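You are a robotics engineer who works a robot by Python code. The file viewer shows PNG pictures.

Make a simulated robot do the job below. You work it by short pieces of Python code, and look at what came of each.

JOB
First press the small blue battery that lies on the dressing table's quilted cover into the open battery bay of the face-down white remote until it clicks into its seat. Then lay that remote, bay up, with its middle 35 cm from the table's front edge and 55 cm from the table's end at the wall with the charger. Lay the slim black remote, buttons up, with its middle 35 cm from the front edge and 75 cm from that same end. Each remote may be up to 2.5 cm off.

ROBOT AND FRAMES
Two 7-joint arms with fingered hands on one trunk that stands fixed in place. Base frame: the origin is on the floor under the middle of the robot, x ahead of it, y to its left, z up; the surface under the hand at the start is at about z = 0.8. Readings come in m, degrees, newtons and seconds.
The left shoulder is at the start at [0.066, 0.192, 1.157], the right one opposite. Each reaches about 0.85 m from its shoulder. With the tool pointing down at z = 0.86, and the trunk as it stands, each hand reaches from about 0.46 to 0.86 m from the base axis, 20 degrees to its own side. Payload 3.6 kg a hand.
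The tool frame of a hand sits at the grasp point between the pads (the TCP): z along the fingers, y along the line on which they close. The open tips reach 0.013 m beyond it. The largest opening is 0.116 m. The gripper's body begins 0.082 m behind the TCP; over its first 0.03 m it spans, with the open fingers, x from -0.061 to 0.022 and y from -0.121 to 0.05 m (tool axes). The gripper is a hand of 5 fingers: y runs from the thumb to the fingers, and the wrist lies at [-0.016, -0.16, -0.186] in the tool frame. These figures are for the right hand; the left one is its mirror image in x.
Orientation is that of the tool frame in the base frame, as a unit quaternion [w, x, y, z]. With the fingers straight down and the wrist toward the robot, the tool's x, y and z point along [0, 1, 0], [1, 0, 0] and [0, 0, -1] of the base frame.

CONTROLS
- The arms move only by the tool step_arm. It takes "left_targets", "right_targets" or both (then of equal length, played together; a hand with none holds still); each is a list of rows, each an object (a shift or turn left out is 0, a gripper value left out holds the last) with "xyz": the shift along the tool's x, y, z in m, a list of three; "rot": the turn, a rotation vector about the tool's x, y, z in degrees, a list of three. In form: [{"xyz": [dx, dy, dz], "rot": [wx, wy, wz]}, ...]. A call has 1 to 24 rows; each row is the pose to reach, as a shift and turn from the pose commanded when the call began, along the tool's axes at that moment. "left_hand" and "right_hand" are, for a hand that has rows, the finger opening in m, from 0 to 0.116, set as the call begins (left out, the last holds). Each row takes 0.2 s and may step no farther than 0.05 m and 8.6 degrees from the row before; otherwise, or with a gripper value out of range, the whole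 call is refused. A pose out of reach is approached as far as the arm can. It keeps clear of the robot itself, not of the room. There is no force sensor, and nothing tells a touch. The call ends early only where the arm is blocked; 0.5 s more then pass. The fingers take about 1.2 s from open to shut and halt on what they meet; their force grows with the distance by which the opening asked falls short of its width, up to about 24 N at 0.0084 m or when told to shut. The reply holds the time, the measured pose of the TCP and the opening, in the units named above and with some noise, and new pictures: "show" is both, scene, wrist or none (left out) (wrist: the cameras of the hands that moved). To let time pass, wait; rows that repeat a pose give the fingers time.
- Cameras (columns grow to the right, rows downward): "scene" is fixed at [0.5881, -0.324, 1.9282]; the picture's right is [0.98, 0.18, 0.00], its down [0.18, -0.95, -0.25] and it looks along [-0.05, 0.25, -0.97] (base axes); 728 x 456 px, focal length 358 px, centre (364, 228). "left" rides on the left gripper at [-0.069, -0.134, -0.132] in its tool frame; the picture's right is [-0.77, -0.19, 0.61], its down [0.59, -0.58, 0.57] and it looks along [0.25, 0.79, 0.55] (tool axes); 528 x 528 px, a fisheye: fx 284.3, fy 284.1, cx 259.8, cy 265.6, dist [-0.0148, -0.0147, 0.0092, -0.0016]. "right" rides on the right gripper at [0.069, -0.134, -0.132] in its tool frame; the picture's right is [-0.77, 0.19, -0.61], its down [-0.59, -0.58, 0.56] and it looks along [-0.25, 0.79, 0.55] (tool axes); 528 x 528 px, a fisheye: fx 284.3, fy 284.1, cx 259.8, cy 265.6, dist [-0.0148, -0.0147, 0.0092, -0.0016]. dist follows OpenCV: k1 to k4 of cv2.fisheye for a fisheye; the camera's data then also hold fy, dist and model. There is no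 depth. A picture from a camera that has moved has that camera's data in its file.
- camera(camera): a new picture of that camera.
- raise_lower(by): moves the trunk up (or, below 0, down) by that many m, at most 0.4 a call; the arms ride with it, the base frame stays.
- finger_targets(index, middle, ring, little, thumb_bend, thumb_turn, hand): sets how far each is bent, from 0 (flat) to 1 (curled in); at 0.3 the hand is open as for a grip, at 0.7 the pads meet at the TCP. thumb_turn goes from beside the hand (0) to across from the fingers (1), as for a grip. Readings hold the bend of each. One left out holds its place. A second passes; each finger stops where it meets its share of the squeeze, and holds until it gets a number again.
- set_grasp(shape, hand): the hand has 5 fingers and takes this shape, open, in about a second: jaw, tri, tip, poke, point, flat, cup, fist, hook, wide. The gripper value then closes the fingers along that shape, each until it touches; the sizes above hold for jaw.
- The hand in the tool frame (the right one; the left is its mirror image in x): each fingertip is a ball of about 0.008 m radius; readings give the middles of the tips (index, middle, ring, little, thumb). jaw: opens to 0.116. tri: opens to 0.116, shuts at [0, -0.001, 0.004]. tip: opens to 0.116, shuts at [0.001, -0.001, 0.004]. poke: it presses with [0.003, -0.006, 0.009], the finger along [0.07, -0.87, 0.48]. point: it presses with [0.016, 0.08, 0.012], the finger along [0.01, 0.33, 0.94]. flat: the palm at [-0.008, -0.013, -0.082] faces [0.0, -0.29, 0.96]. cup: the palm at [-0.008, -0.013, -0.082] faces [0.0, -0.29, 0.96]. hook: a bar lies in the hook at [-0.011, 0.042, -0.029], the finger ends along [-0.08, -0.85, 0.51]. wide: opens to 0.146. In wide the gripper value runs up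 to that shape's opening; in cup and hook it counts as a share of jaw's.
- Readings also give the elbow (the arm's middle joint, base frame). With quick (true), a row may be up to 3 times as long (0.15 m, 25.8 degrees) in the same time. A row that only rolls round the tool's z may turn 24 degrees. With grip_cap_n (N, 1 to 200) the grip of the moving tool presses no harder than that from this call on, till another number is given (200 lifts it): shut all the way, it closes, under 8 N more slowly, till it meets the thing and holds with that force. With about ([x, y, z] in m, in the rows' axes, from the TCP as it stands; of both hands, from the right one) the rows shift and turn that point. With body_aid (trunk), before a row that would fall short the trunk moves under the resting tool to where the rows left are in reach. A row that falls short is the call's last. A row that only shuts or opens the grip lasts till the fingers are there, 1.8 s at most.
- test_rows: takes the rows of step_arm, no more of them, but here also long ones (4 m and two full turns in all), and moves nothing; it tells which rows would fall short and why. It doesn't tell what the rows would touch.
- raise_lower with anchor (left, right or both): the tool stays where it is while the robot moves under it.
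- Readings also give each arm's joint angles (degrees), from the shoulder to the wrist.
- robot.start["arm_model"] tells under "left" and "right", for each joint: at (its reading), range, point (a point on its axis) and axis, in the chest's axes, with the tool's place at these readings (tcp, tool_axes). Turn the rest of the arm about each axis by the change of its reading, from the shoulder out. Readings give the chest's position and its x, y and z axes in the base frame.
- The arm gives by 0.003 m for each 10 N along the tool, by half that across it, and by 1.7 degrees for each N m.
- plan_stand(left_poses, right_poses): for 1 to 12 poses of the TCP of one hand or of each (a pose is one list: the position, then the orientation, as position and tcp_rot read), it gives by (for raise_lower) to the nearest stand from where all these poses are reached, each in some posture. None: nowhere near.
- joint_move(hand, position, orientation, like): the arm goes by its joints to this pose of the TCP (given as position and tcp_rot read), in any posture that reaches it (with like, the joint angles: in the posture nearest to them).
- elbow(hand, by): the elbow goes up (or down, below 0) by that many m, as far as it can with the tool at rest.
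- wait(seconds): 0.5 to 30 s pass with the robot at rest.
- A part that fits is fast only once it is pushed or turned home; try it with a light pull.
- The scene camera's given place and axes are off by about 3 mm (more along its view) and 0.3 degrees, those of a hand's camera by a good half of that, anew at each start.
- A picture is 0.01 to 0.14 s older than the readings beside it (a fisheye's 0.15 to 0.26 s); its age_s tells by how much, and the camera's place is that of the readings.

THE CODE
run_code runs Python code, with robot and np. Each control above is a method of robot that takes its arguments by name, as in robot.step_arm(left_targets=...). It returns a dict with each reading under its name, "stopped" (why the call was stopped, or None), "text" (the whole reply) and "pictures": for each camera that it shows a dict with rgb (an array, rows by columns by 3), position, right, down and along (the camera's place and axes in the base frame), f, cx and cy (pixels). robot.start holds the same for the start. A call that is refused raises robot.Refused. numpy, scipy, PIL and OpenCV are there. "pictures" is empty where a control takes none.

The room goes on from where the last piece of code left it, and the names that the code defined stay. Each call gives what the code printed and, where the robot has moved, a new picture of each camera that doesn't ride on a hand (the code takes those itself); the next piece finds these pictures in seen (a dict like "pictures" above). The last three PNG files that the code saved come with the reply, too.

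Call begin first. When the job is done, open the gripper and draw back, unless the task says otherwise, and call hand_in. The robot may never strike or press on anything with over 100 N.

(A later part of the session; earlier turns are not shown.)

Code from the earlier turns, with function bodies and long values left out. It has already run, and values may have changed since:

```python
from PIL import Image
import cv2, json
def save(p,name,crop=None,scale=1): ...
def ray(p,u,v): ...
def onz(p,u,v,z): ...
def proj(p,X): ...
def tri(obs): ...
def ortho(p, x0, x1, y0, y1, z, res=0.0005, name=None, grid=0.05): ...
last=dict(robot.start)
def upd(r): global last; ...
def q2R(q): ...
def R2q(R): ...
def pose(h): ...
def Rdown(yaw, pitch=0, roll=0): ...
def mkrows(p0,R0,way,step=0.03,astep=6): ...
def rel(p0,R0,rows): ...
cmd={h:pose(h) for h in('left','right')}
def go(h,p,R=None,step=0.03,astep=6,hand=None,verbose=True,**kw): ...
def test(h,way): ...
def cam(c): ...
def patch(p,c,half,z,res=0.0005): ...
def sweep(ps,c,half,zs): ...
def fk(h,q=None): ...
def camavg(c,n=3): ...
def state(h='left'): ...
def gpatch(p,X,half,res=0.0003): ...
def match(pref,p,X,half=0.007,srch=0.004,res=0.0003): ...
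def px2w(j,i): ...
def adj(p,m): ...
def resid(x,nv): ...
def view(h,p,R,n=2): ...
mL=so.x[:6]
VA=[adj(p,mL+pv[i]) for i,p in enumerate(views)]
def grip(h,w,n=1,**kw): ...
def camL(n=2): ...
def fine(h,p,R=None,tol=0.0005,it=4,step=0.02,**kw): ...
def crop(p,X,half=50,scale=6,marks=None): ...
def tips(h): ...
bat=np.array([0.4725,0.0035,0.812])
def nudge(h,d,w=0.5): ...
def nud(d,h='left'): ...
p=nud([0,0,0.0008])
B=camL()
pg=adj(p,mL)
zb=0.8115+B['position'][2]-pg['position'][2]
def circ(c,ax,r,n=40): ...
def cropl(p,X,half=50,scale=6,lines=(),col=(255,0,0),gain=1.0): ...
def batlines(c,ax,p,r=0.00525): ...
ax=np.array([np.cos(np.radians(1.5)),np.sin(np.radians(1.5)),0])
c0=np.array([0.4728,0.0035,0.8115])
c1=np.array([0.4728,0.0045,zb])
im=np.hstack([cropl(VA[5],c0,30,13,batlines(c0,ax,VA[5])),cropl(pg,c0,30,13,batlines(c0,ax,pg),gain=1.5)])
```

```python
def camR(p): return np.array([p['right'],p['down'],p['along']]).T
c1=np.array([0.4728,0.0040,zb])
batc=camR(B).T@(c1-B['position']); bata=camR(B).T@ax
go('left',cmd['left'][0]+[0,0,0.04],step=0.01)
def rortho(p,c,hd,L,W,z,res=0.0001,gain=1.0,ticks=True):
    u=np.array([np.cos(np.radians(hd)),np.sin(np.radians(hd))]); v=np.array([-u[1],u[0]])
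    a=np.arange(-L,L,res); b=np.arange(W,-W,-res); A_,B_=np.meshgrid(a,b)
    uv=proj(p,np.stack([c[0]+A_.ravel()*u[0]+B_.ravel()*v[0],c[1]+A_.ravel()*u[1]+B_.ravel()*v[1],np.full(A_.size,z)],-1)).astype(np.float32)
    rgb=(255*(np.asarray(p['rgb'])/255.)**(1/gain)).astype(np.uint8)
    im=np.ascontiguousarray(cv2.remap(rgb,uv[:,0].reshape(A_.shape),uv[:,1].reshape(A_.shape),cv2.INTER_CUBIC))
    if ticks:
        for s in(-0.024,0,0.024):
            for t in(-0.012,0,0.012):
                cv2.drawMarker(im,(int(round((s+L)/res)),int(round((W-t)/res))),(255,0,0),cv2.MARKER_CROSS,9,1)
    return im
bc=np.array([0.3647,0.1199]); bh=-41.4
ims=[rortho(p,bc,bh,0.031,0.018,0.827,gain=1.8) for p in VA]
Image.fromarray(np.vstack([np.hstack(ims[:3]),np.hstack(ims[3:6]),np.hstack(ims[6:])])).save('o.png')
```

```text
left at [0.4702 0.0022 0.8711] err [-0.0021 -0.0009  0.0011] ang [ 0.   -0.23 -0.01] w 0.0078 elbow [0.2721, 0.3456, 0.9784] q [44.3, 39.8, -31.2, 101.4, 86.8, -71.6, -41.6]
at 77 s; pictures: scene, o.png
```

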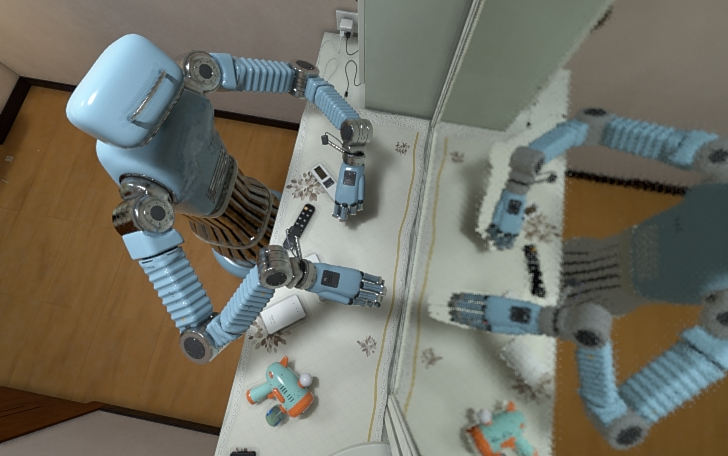

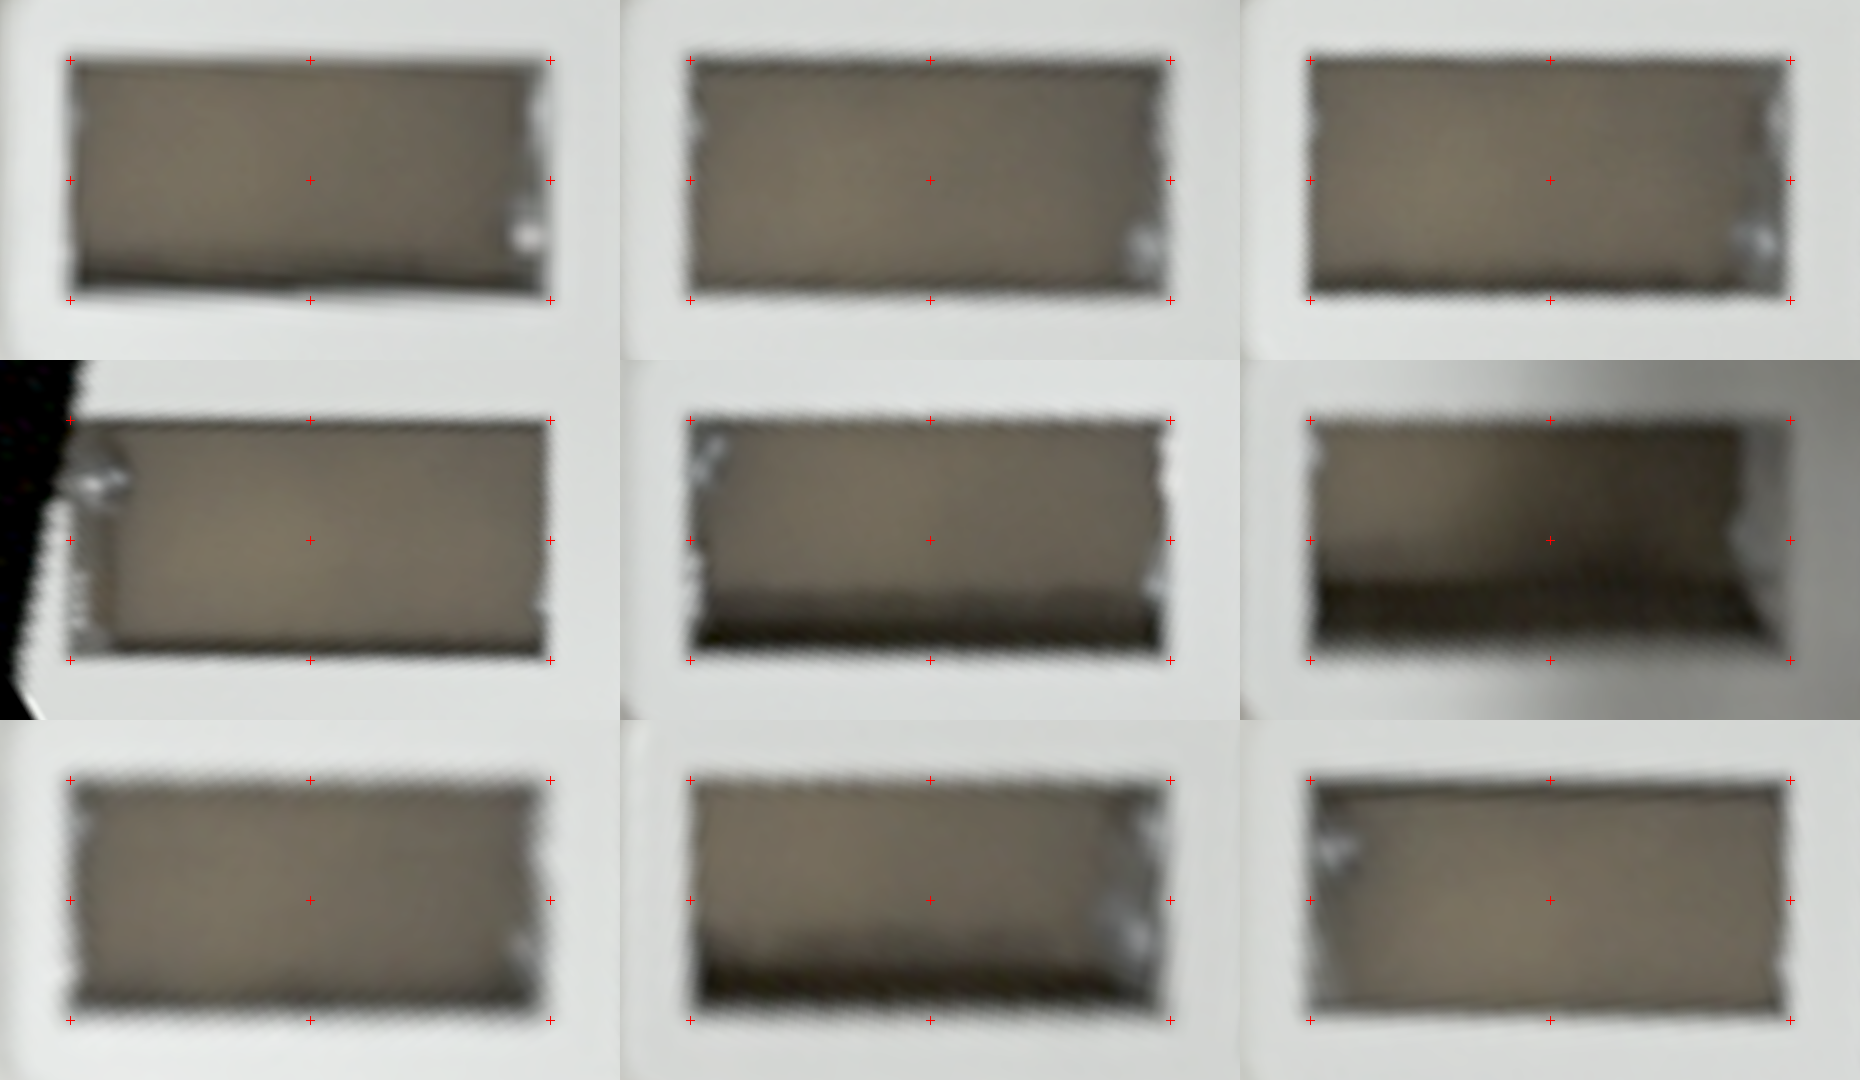

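```python
ub=np.array([np.cos(np.radians(bh)),np.sin(np.radians(bh)),0]); vb=np.array([-ub[1],ub[0],0])
BC=np.array([*bc,0.827])-0.0001*ub+0.0003*vb
def baylines(BC=None,ub_=None):
    BC=globals()['BC'] if BC is None else BC; u=ub if ub_ is None else ub_; v=np.array([-u[1],u[0],0])
    return [[BC+u*0.0236*a+v*0.0116*b for a,b in((1,1),(1,-1),(-1,-1),(-1,1),(1,1))]]
def batw(p): return p['position']+camR(p)@batc, camR(p)@bata
def report(p):
    c,a=batw(p); d=c-BC
    print('battery s,t,h (mm):',(np.array([d@ub,d@vb,d[2]])*1000).round(1),'yaw vs bay',round(np.degrees(np.arctan2(a@vb,a@ub)),1),'tilt',round(np.degrees(np.arcsin(a[2])),1),'w',last['left_width'])
    return c,a
seat=BC+vb*0.0055
go('left',[seat[0],seat[1],0.865],Rdown(bh-90),step=0.015,astep=4); upd(robot.wait(seconds=0.5))
C=camL(); c,a=report(C); print(last['left_fingertips'])
Image.fromarray(np.hstack([cropl(C,c,55,8,gain=1.5),cropl(C,c,55,8,batlines(c,a,C)+baylines(),gain=1.5)])).save('a.png')
```

```text
left at [0.3662 0.1238 0.8669] err [-0.0023 -0.0005  0.0019] ang [ 0.07 -0.15 -0.07] w 0.0 elbow [0.2504, 0.3932, 1.0036] q [40.9, 49.5, -29.1, 100.2, 109.2, -100.1, -81.5]
battery s,t,h (mm): [-0.8  7.2 33.9] yaw vs bay -0.1 tilt -0.2 w 0.0
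[[-0.0085, 0.0029, 0.0039], [0.0083, 0.0041, 0.0045], [0.0271, -0.0255, -0.0644], [0.0383, -0.0271, -0.072], [-0.0005, -0.0064, 0.0019]]
at 80 s; pictures: scene, a.png
```

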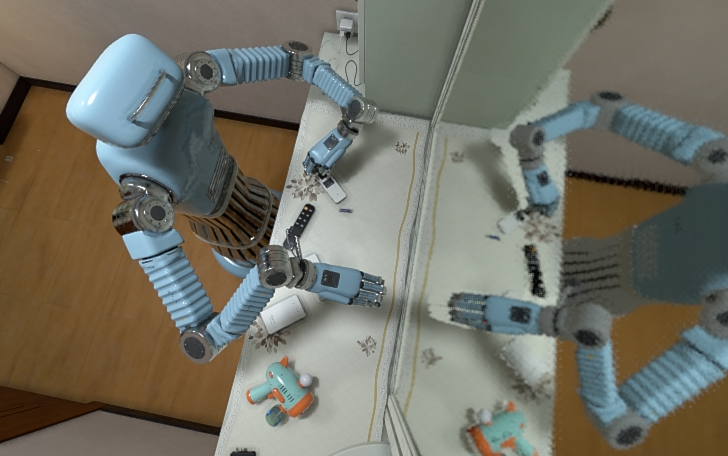

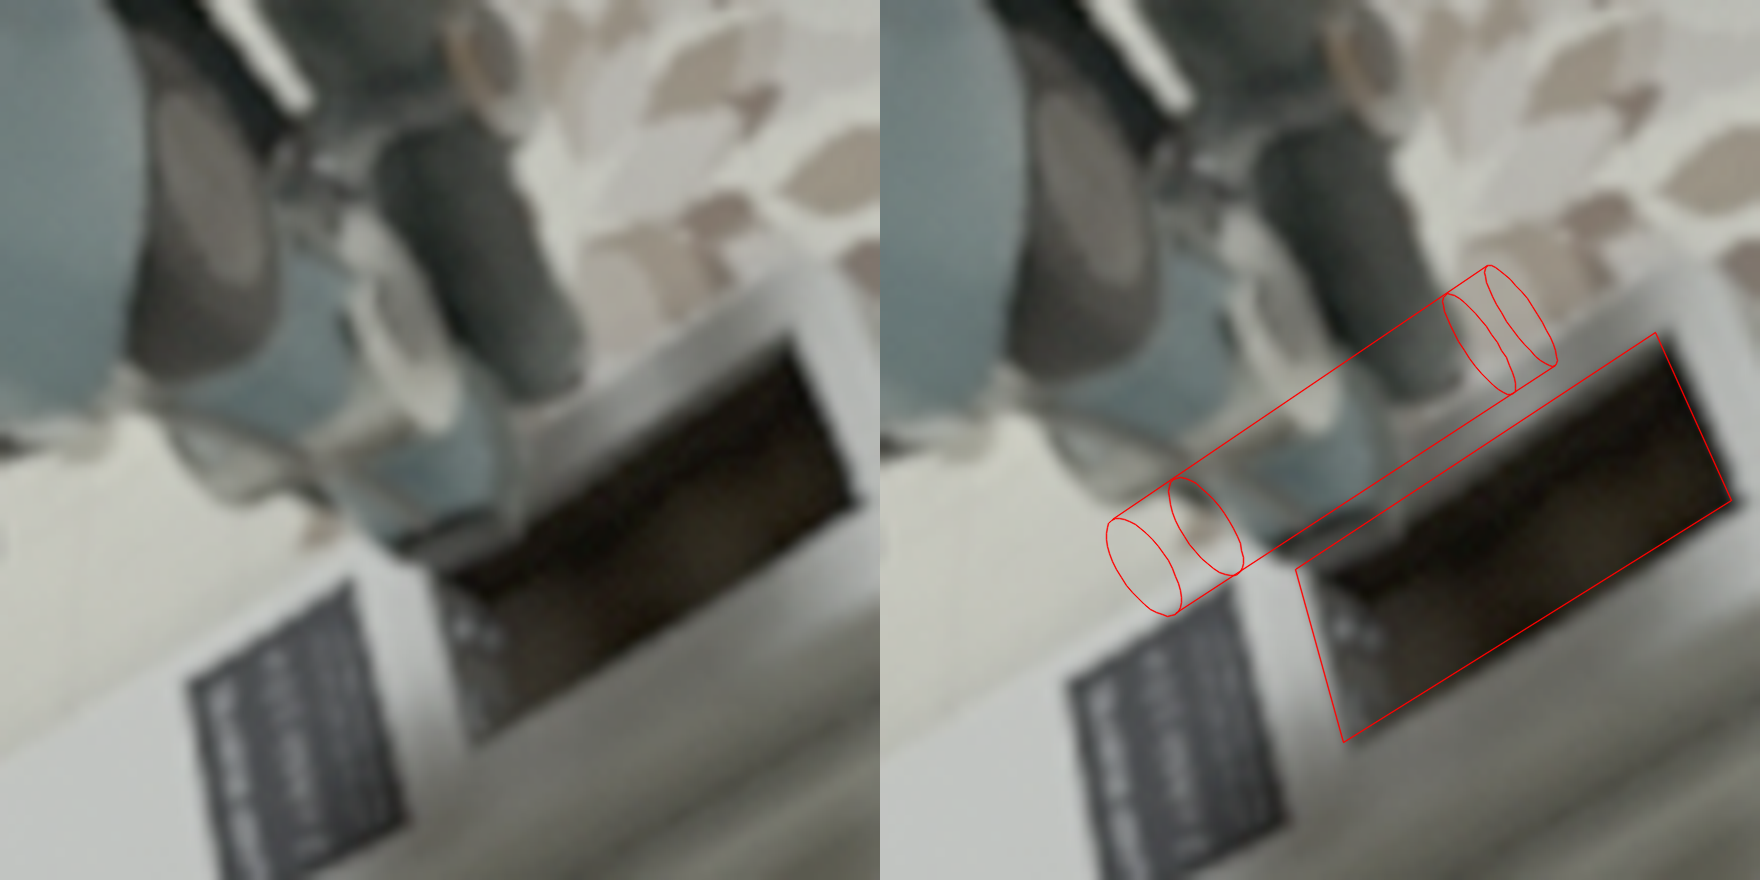

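```python
grip('left',0.03)
go('left',[0.43,0.06,0.89],Rdown(-100,10),verbose=False)
D1=adj(view('left',[0.49,0.0,0.875],Rdown(-80,15)),mL)
D2=adj(view('left',[0.46,0.02,0.89],Rdown(-105,0)),mL)
ims=[ortho(p,0.425,0.525,-0.04,0.06,0.812,0.00015,grid=0.01) for p in (D1,D2)]
Image.fromarray(np.hstack(ims)).save('o.png')
```

```text
left [ 0.4888 -0.0038  0.8765] err [-0.0012 -0.0038  0.0015] ang [-0.12 -0.08  0.17] w 0.029 chest [0.0357, -0.0006, 1.1565]
left [0.4581 0.0204 0.892 ] err [-0.0019  0.0004  0.002 ] ang [-0.37 -0.18  0.18] w 0.029 chest [0.0357, -0.0005, 1.1565]
at 86 s; pictures: scene, o.png
```

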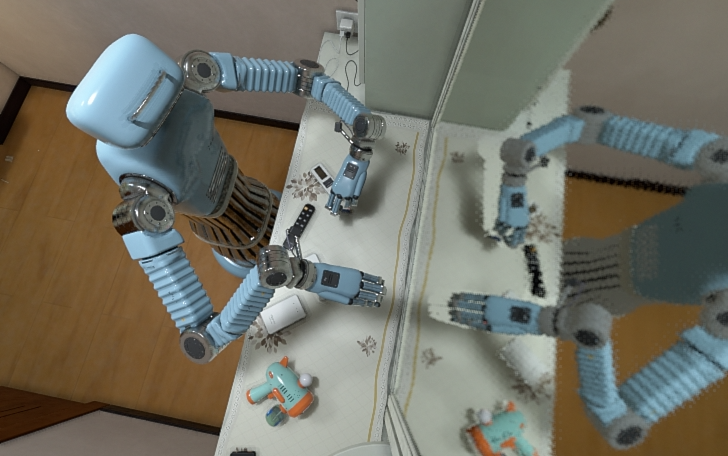

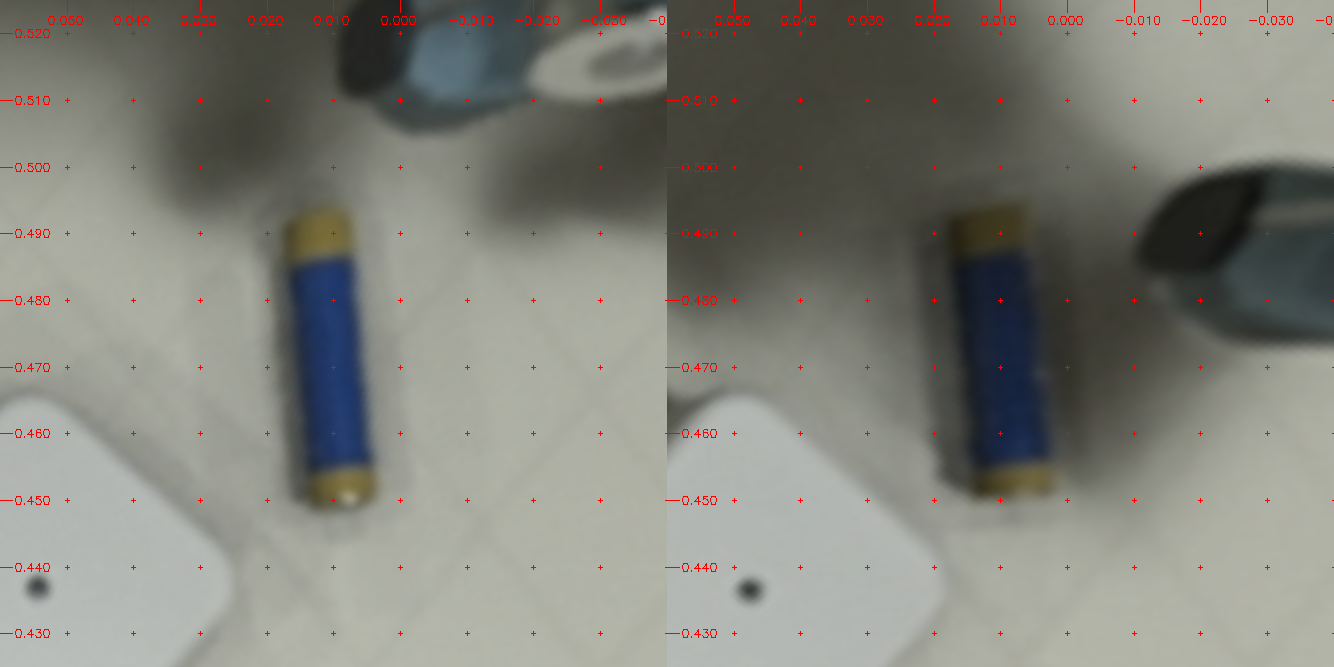

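```python
bat=np.array([0.4718,0.0103,0.812]); hb=5.5
Rg=Rdown(hb-90)
grip('left',0.022)
go('left',[0.4718,0.0098,0.84],Rg,verbose=False)
go('left',[0.4718,0.0098,0.818],step=0.006,verbose=False)
p=nud([0,0,-0.002]); p=nud([0,0,-0.002])
def fstate(): 
    print('t',last['time'],'w',last['left_width'],last['left_bend'],np.array(last['left_fingertips'])[[0,1,4]].tolist())
ims=[crop(camL(1),bat,45,7)]
for w in (0.014,0.010,0.007):
    grip('left',w,grip_cap_n=2.5); upd(robot.wait(seconds=0.8)); fstate(); ims.append(crop(camL(1),bat,45,7))
Image.fromarray(np.vstack([np.hstack(ims[:2]),np.hstack(ims[2:])])).save('a.png')
```

```text
cmd [0.4718 0.0098 0.816 ] meas-cmd [-0.0008 -0.0009  0.0009] cam-cmd [-0.0013 -0.0003  0.0028] along [ 0.3229 -0.77   -0.5504] tipz [0.0047 0.0036 0.0045] [0.62, 0.62, 0.95, 0.96, 0.62, 1.0] 0.0227
cmd [0.4718 0.0098 0.814 ] meas-cmd [-0.0004 -0.0014  0.0031] cam-cmd [-0.0016  0.0001  0.003 ] along [ 0.3225 -0.7704 -0.55  ] tipz [0.0053 0.0036 0.0062] [0.62, 0.62, 0.95, 0.96, 0.62, 1.0] 0.0222
t 93.4 w 0.0105 [0.66, 0.66, 0.96, 0.97, 0.66, 1.0] [[-0.0103, 0.014, 0.0051], [0.0093, 0.0127, 0.0049], [-0.0008, -0.0136, 0.0032]]
t 94.7 w 0.0103 [0.67, 0.66, 0.95, 0.96, 0.66, 1.0] [[-0.0087, 0.0119, 0.0049], [0.0094, 0.0128, 0.0054], [-0.0008, -0.0136, 0.0032]]
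t 96.2 w 0.01 [0.67, 0.67, 0.98, 0.99, 0.66, 1.0] [[-0.0087, 0.0119, 0.0049], [0.009, 0.0115, 0.004], [-0.0009, -0.014, 0.0034]]
at 96 s; pictures: scene, a.png
```

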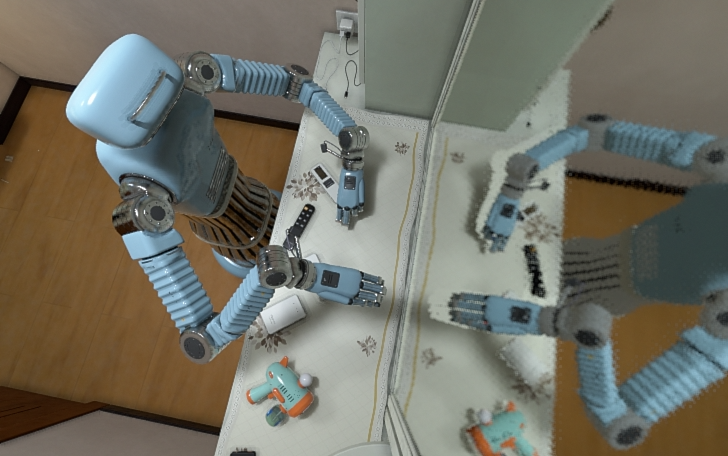

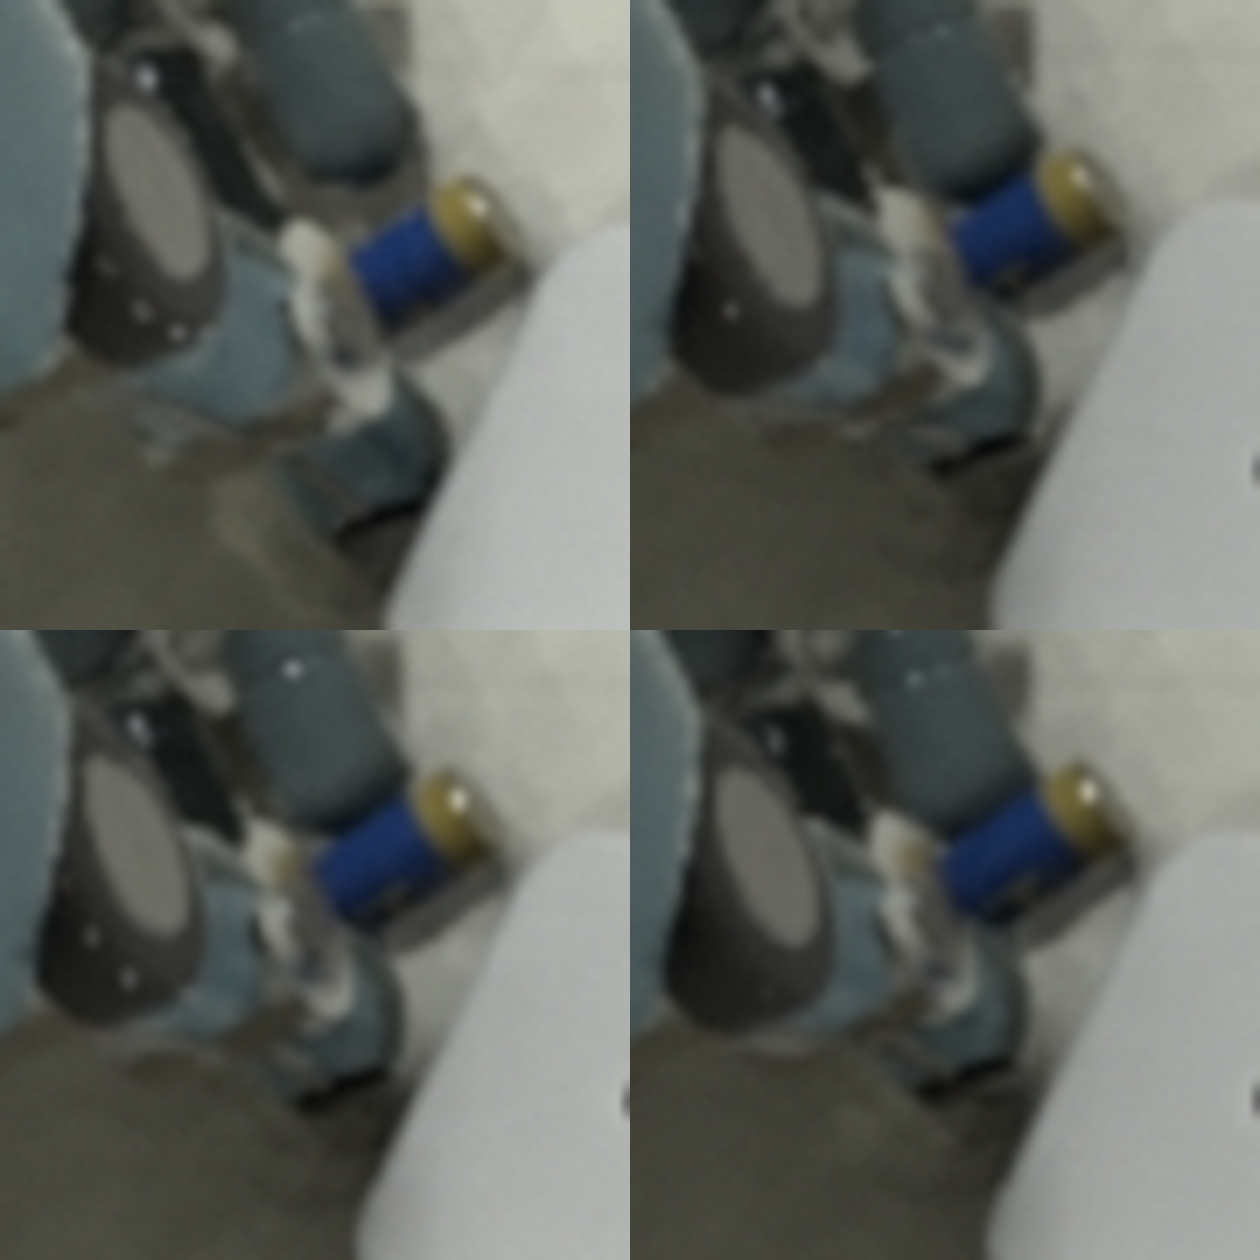

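```python
G0=camL(2)
go('left',cmd['left'][0]+[0,0,0.006],step=0.002,verbose=False)
ims=[];Gs=[]
def cropuv(p,u=278,v=322,half=45,scale=7): return np.array(Image.fromarray(np.asarray(p['rgb']).astype(np.uint8)).crop((u-half,v-half,u+half,v+half)).resize((2*half*scale,)*2,Image.LANCZOS))
ims.append(cropuv(G0))
def gold(p,box=(285,285,320,325)):
    a=np.asarray(p['rgb'],float)[box[1]:box[3],box[0]:box[2]]; w=np.clip((a[...,0]+a[...,1])/2-a[...,2]-30,0,None)
    yy,xx=np.mgrid[box[1]:box[3],box[0]:box[2]]; return np.array([(w*xx).sum(),(w*yy).sum()])/w.sum()
print(gold(G0))
for t in (0.5,3,5):
    upd(robot.wait(seconds=t)); fstate(); g=camL(1); Gs.append(g); ims.append(cropuv(g)); print(gold(g))
Image.fromarray(np.vstack([np.hstack(ims[:2]),np.hstack(ims[2:])])).save('a.png')
```

```text
[287.4753 306.9151]
t 97.8 w 0.0096 [0.67, 0.68, 0.98, 0.99, 0.66, 1.0] [[-0.0087, 0.0119, 0.0049], [0.0091, 0.0111, 0.0044], [-0.0009, -0.014, 0.0034]]
[288.0863 307.7685]
t 100.8 w 0.0096 [0.67, 0.68, 0.98, 0.99, 0.66, 1.0] [[-0.0087, 0.0119, 0.0049], [0.0091, 0.0111, 0.0044], [-0.0009, -0.014, 0.0034]]
[287.991  307.6801]
t 105.8 w 0.0096 [0.67, 0.68, 0.98, 0.99, 0.66, 1.0] [[-0.0087, 0.0119, 0.0049], [0.0091, 0.0111, 0.0044], [-0.0009, -0.014, 0.0034]]
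[287.973  307.5714]
at 106 s; pictures: scene, a.png
```

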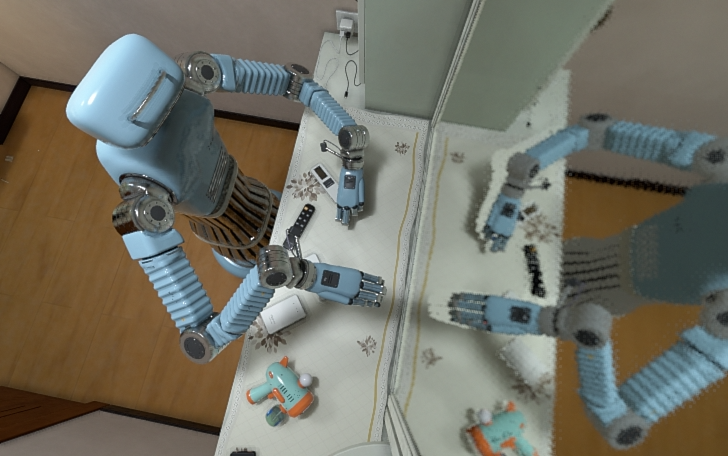

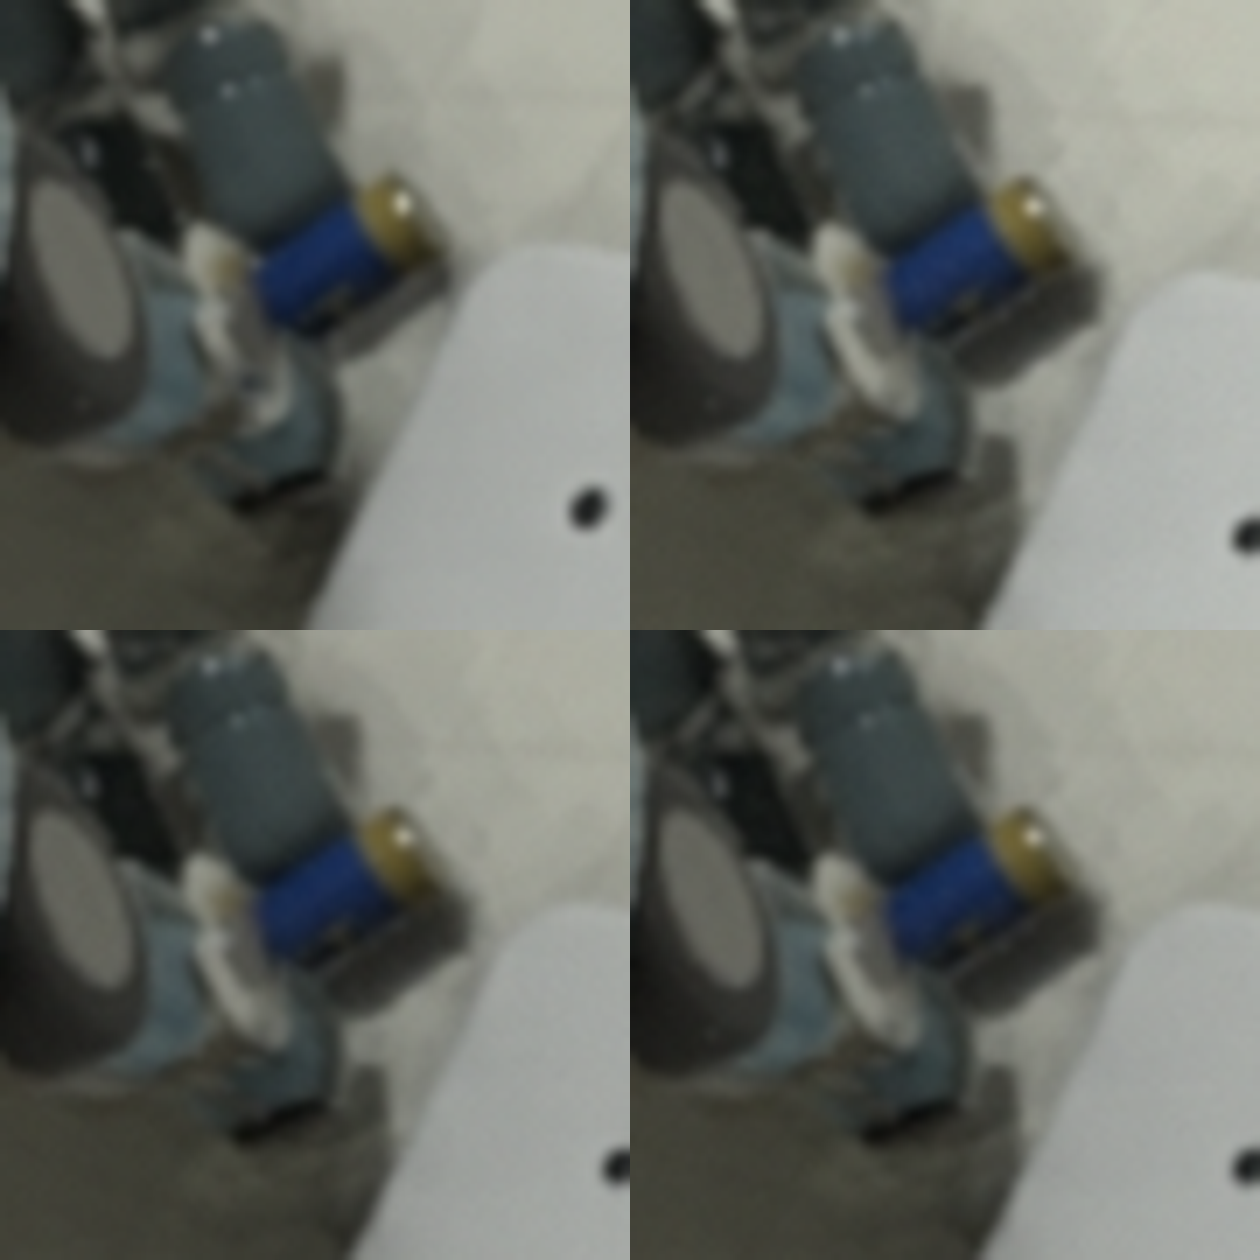

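```python
go('left',[0.4718,0.0098,0.846],step=0.004,verbose=False); upd(robot.wait(seconds=0.5)); fstate()
G=camL(3); print(gold(G))
zb=0.812-0.0006+G['position'][2]-G0['position'][2]
ax=np.array([np.cos(np.radians(hb)),np.sin(np.radians(hb)),0])
c0=np.array([0.4718,0.0095,0.812]); c1=c0+G['position']-G0['position']-[0,0,0.0006]
cd=np.array([0.4718,0.0103,0.812])
im=np.hstack([cropl(G0,c0,40,10,batlines(c0,ax,G0),gain=1.5),cropl(G,c1,40,10,batlines(c1,ax,G),gain=1.5)])
im2=np.hstack([cropl(D1,cd,40,10,batlines(cd,ax,D1),gain=1.5),cropl(G,c1,40,10,gain=2)])
Image.fromarray(np.vstack([im,im2])).save('a.png')
```

```text
t 108.0 w 0.0096 [0.67, 0.68, 0.98, 0.99, 0.66, 1.0] [[-0.0087, 0.0119, 0.0049], [0.0091, 0.0111, 0.0044], [-0.0009, -0.014, 0.0034]]
[288.3303 308.0463]
at 108 s; pictures: scene, a.png
```

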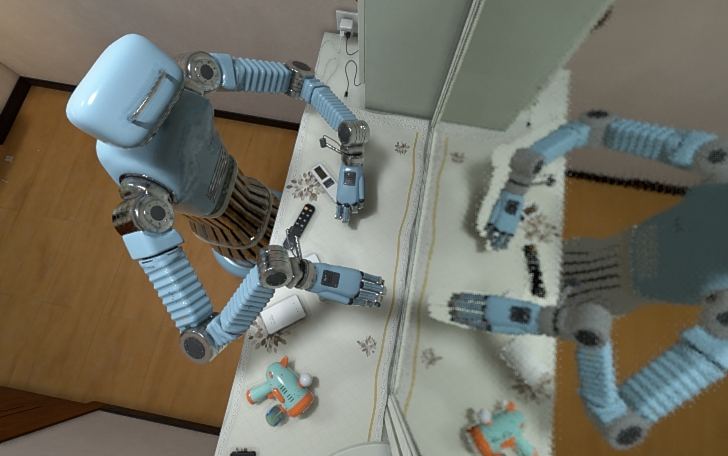

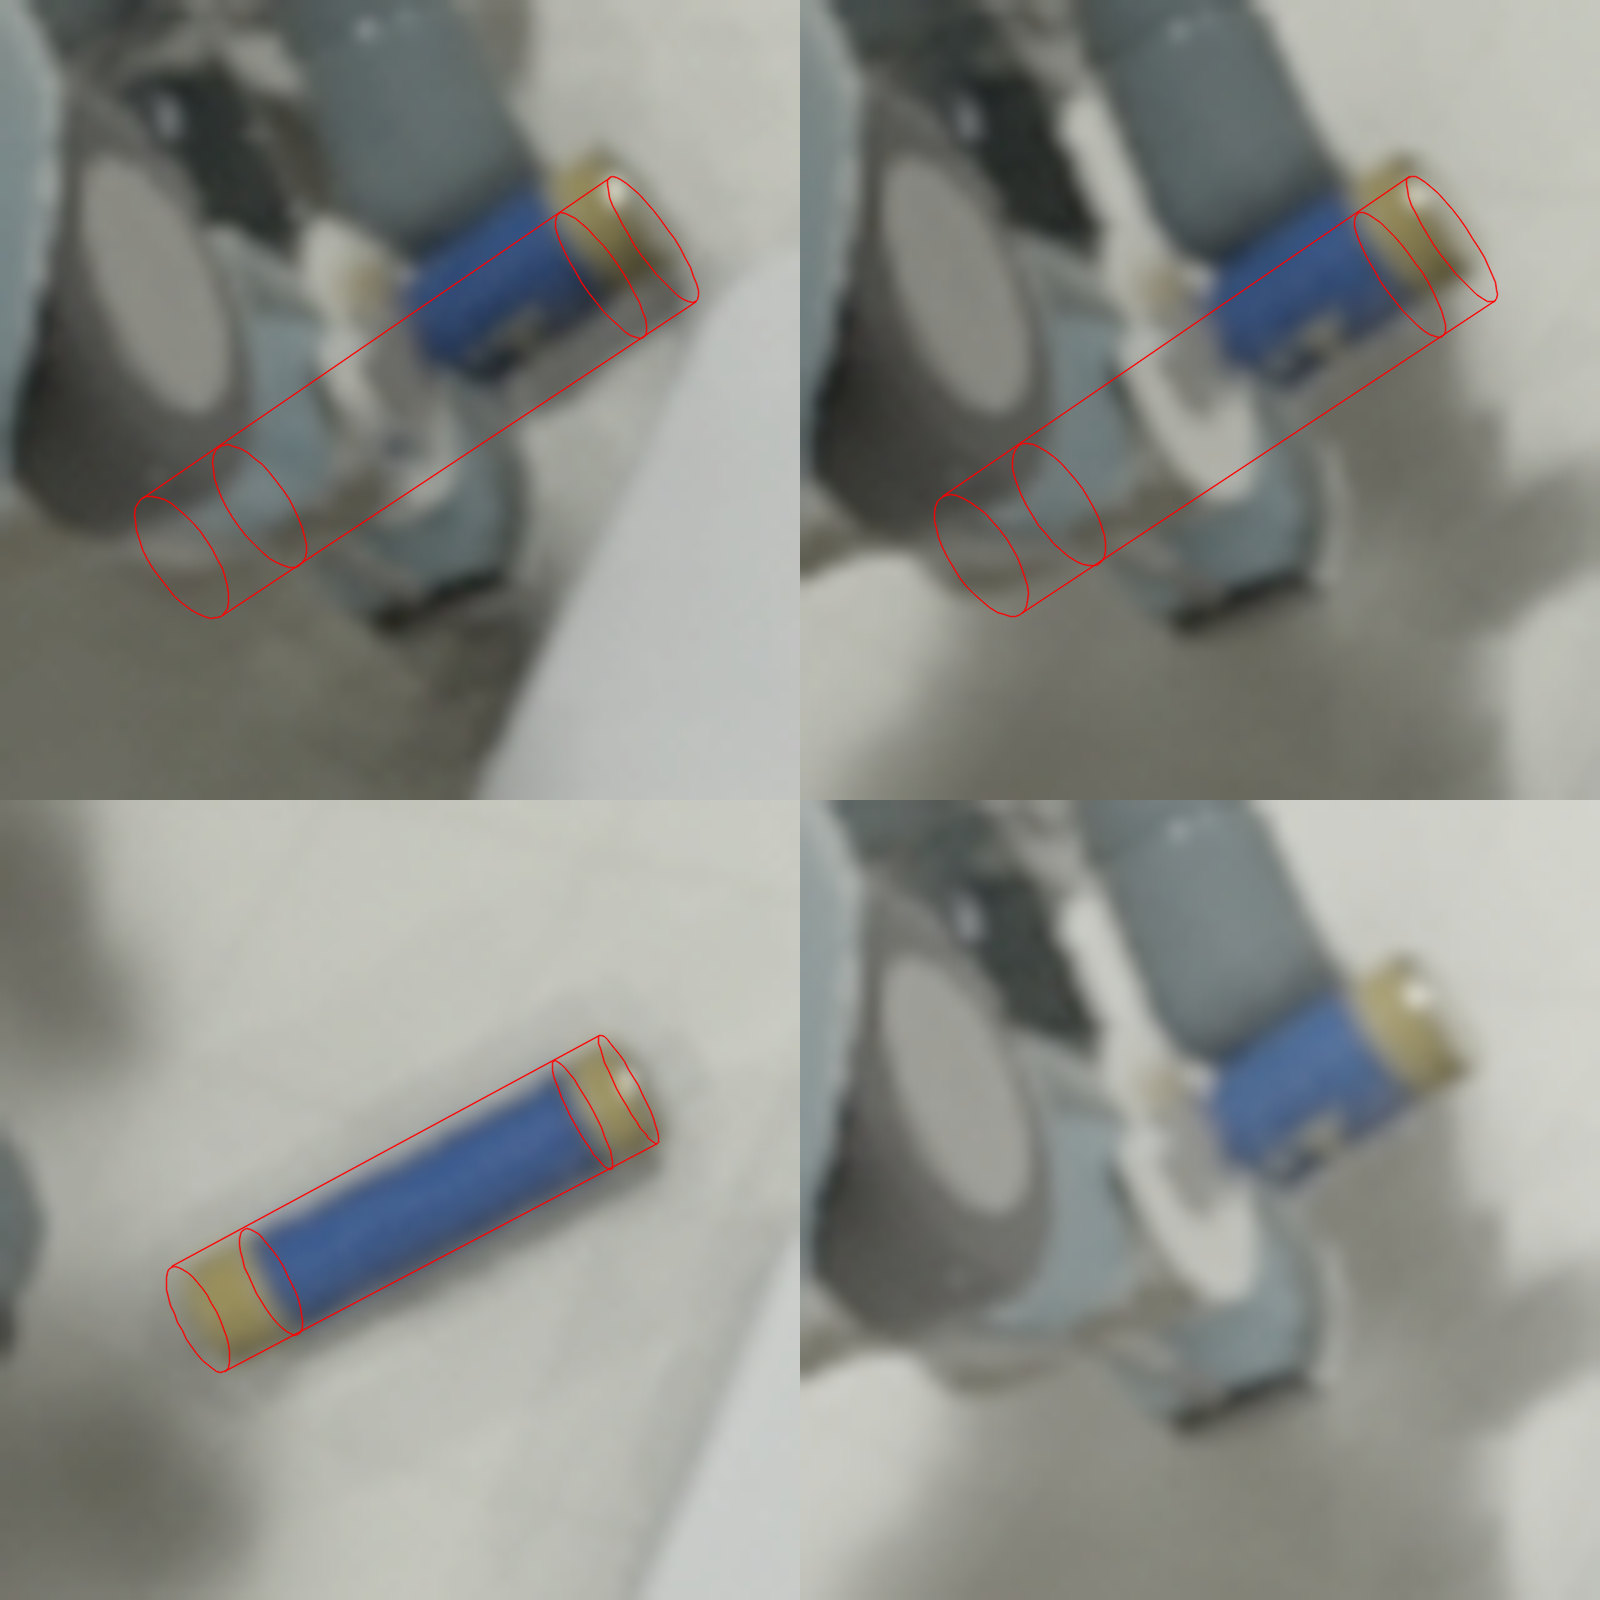

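```python
ax=np.array([np.cos(np.radians(7)),np.sin(np.radians(7)),0])
c1=np.array([0.4716,0.0078,0.812])+G['position']-G0['position']-[0,0,0.0007]
batc=camR(G).T@(c1-G['position']); bata=camR(G).T@ax
i0=cropl(G,c1,40,10,batlines(c1,ax,G),gain=1.5)
offT=cmd['left'][1].T@(c1-cmd['left'][0]); print('battery in cmd tool frame',offT)
Ri=Rdown(bh-90-1.5)
go('left',[0.4718,0.0098,0.85],step=0.004,verbose=False)
want=seat+[0,0,0.016]
go('left',want-Ri@offT,Ri,step=0.008,astep=2.5); upd(robot.wait(seconds=0.5))
C=camL(); c,a=report(C); print(gold(C)); fstate()
Image.fromarray(np.hstack([i0,cropl(C,c,50,8,batlines(c,a,C)+baylines(),gain=1.5)])).save('a.png')
```

```text
battery in cmd tool frame [-0.0017 -0.0013  0.0051]
left at [0.3678 0.1224 0.8463] err [-0.001   0.0002 -0.0018] ang [ 0.21 -0.08 -0.28] w 0.0096 elbow [0.2491, 0.3847, 0.9951] q [40.9, 47.8, -31.2, 97.7, 107.2, -100.3, -84.6]
battery s,t,h (mm): [ 1.3  4.3 14.4] yaw vs bay 0.2 tilt -0.1 w 0.0096
[288.8016 309.0317]
t 113.9 w 0.0096 [0.67, 0.68, 0.98, 0.99, 0.66, 1.0] [[-0.0087, 0.0119, 0.0049], [0.0091, 0.0111, 0.0044], [-0.0009, -0.014, 0.0034]]
at 114 s; pictures: scene, a.png
```

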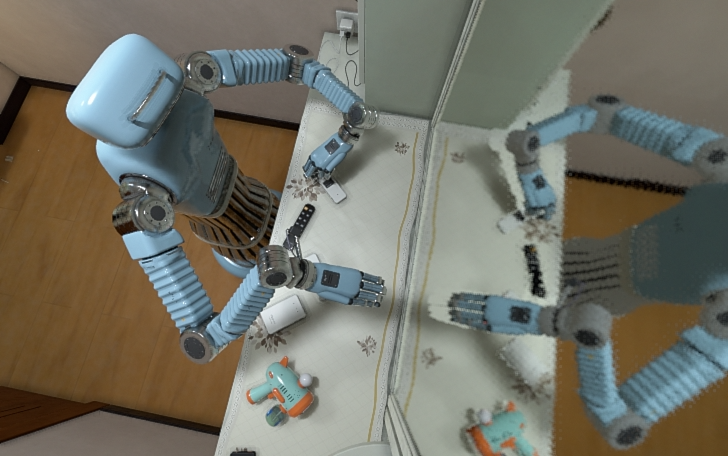

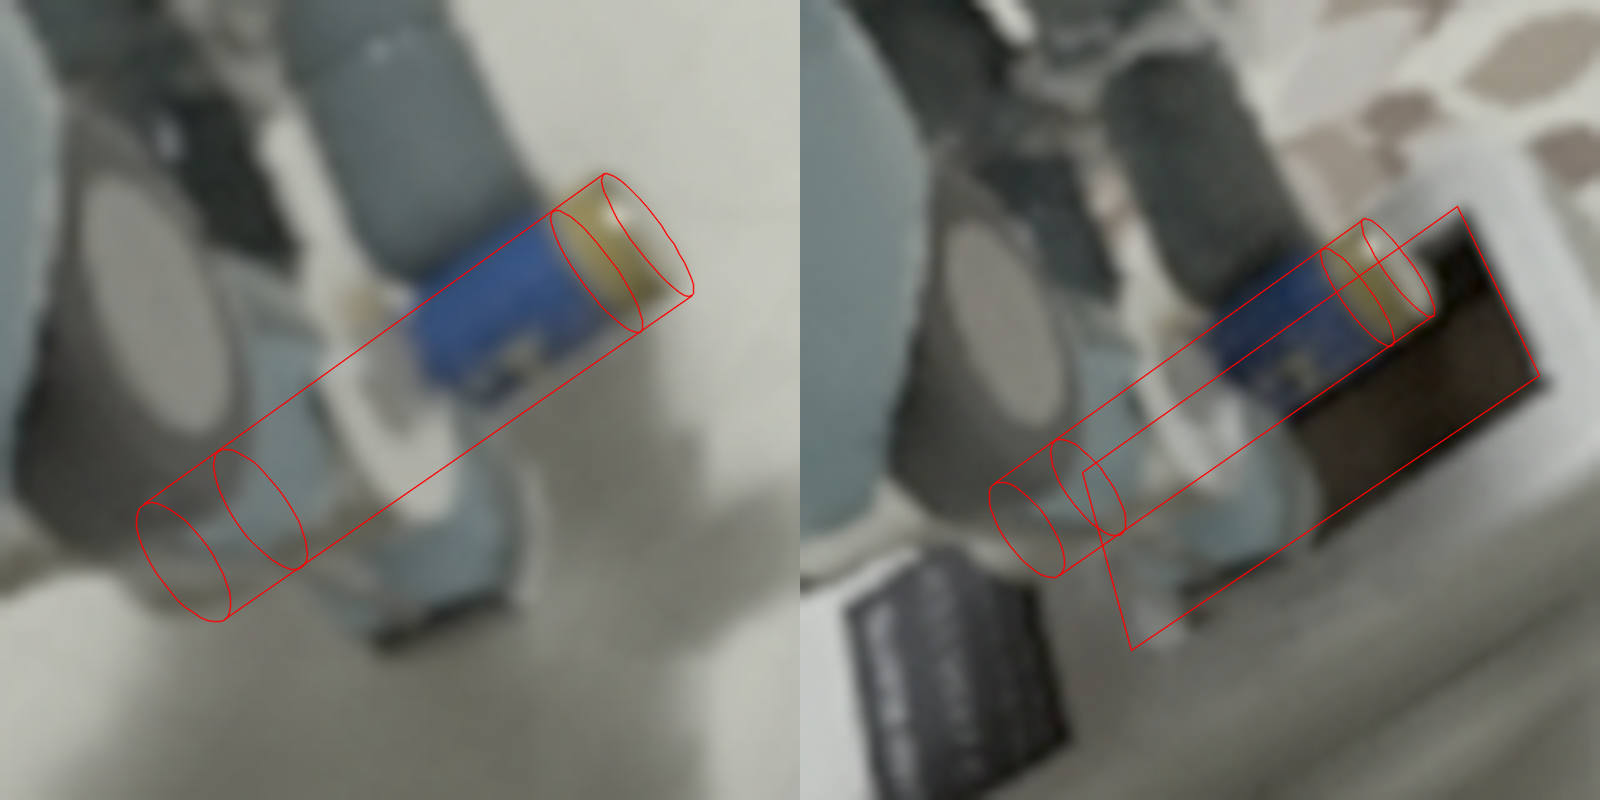

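```python
cmd['right']=(np.array(robot.start['right_position']),Rdown(0))
r=test('right',[([0.55,-0.1,0.97],Rdown(40)),([0.55,0.02,0.89],Rdown(70))])
go('right',[0.55,-0.1,0.97],Rdown(40),astep=5); go('right',[0.55,0.02,0.89],Rdown(70),astep=5); upd(robot.wait(seconds=0.5))
RR=camavg('right',3); C=camL(); c,a=report(C); print(gold(C))
save(RR,'r.png',scale=2)
Image.fromarray(np.hstack([cropl(RR,c,40,10,gain=1.5),cropl(RR,c,40,10,batlines(c,a,RR)+baylines(),gain=1.5)])).save('a.png')
```

```text
every row is in reach
right fingertips at the last pose, as now bent (base frame): [[0.563, 0.085, 0.884], [0.581, 0.078, 0.884], [0.598, 0.072, 0.889], [0.613, 0.067, 0.909], [0.526, -0.043, 0.886]]
right at [ 0.5493 -0.0993  0.9691] err [-0.0007  0.0007 -0.0009] ang [-0.16  0.2   0.1 ] w 0.116 elbow [0.2578, -0.3938, 1.0123] q [43.3, 48.6, -17.2, 115.6, 60.8, -74.9, 9.3]
right at [0.5471 0.0213 0.8893] err [-0.0029  0.0013 -0.0007] ang [-0.21  0.15  0.3 ] w 0.116 elbow [0.3041, -0.3163, 0.9885] q [50.2, 34.1, -30.7, 94.5, 73.0, -67.3, -24.9]
battery s,t,h (mm): [ 0.8  4.3 14.9] yaw vs bay 0.1 tilt -0.1 w 0.0096
[288.4709 308.5174]
at 118 s; pictures: scene, r.png, a.png
```

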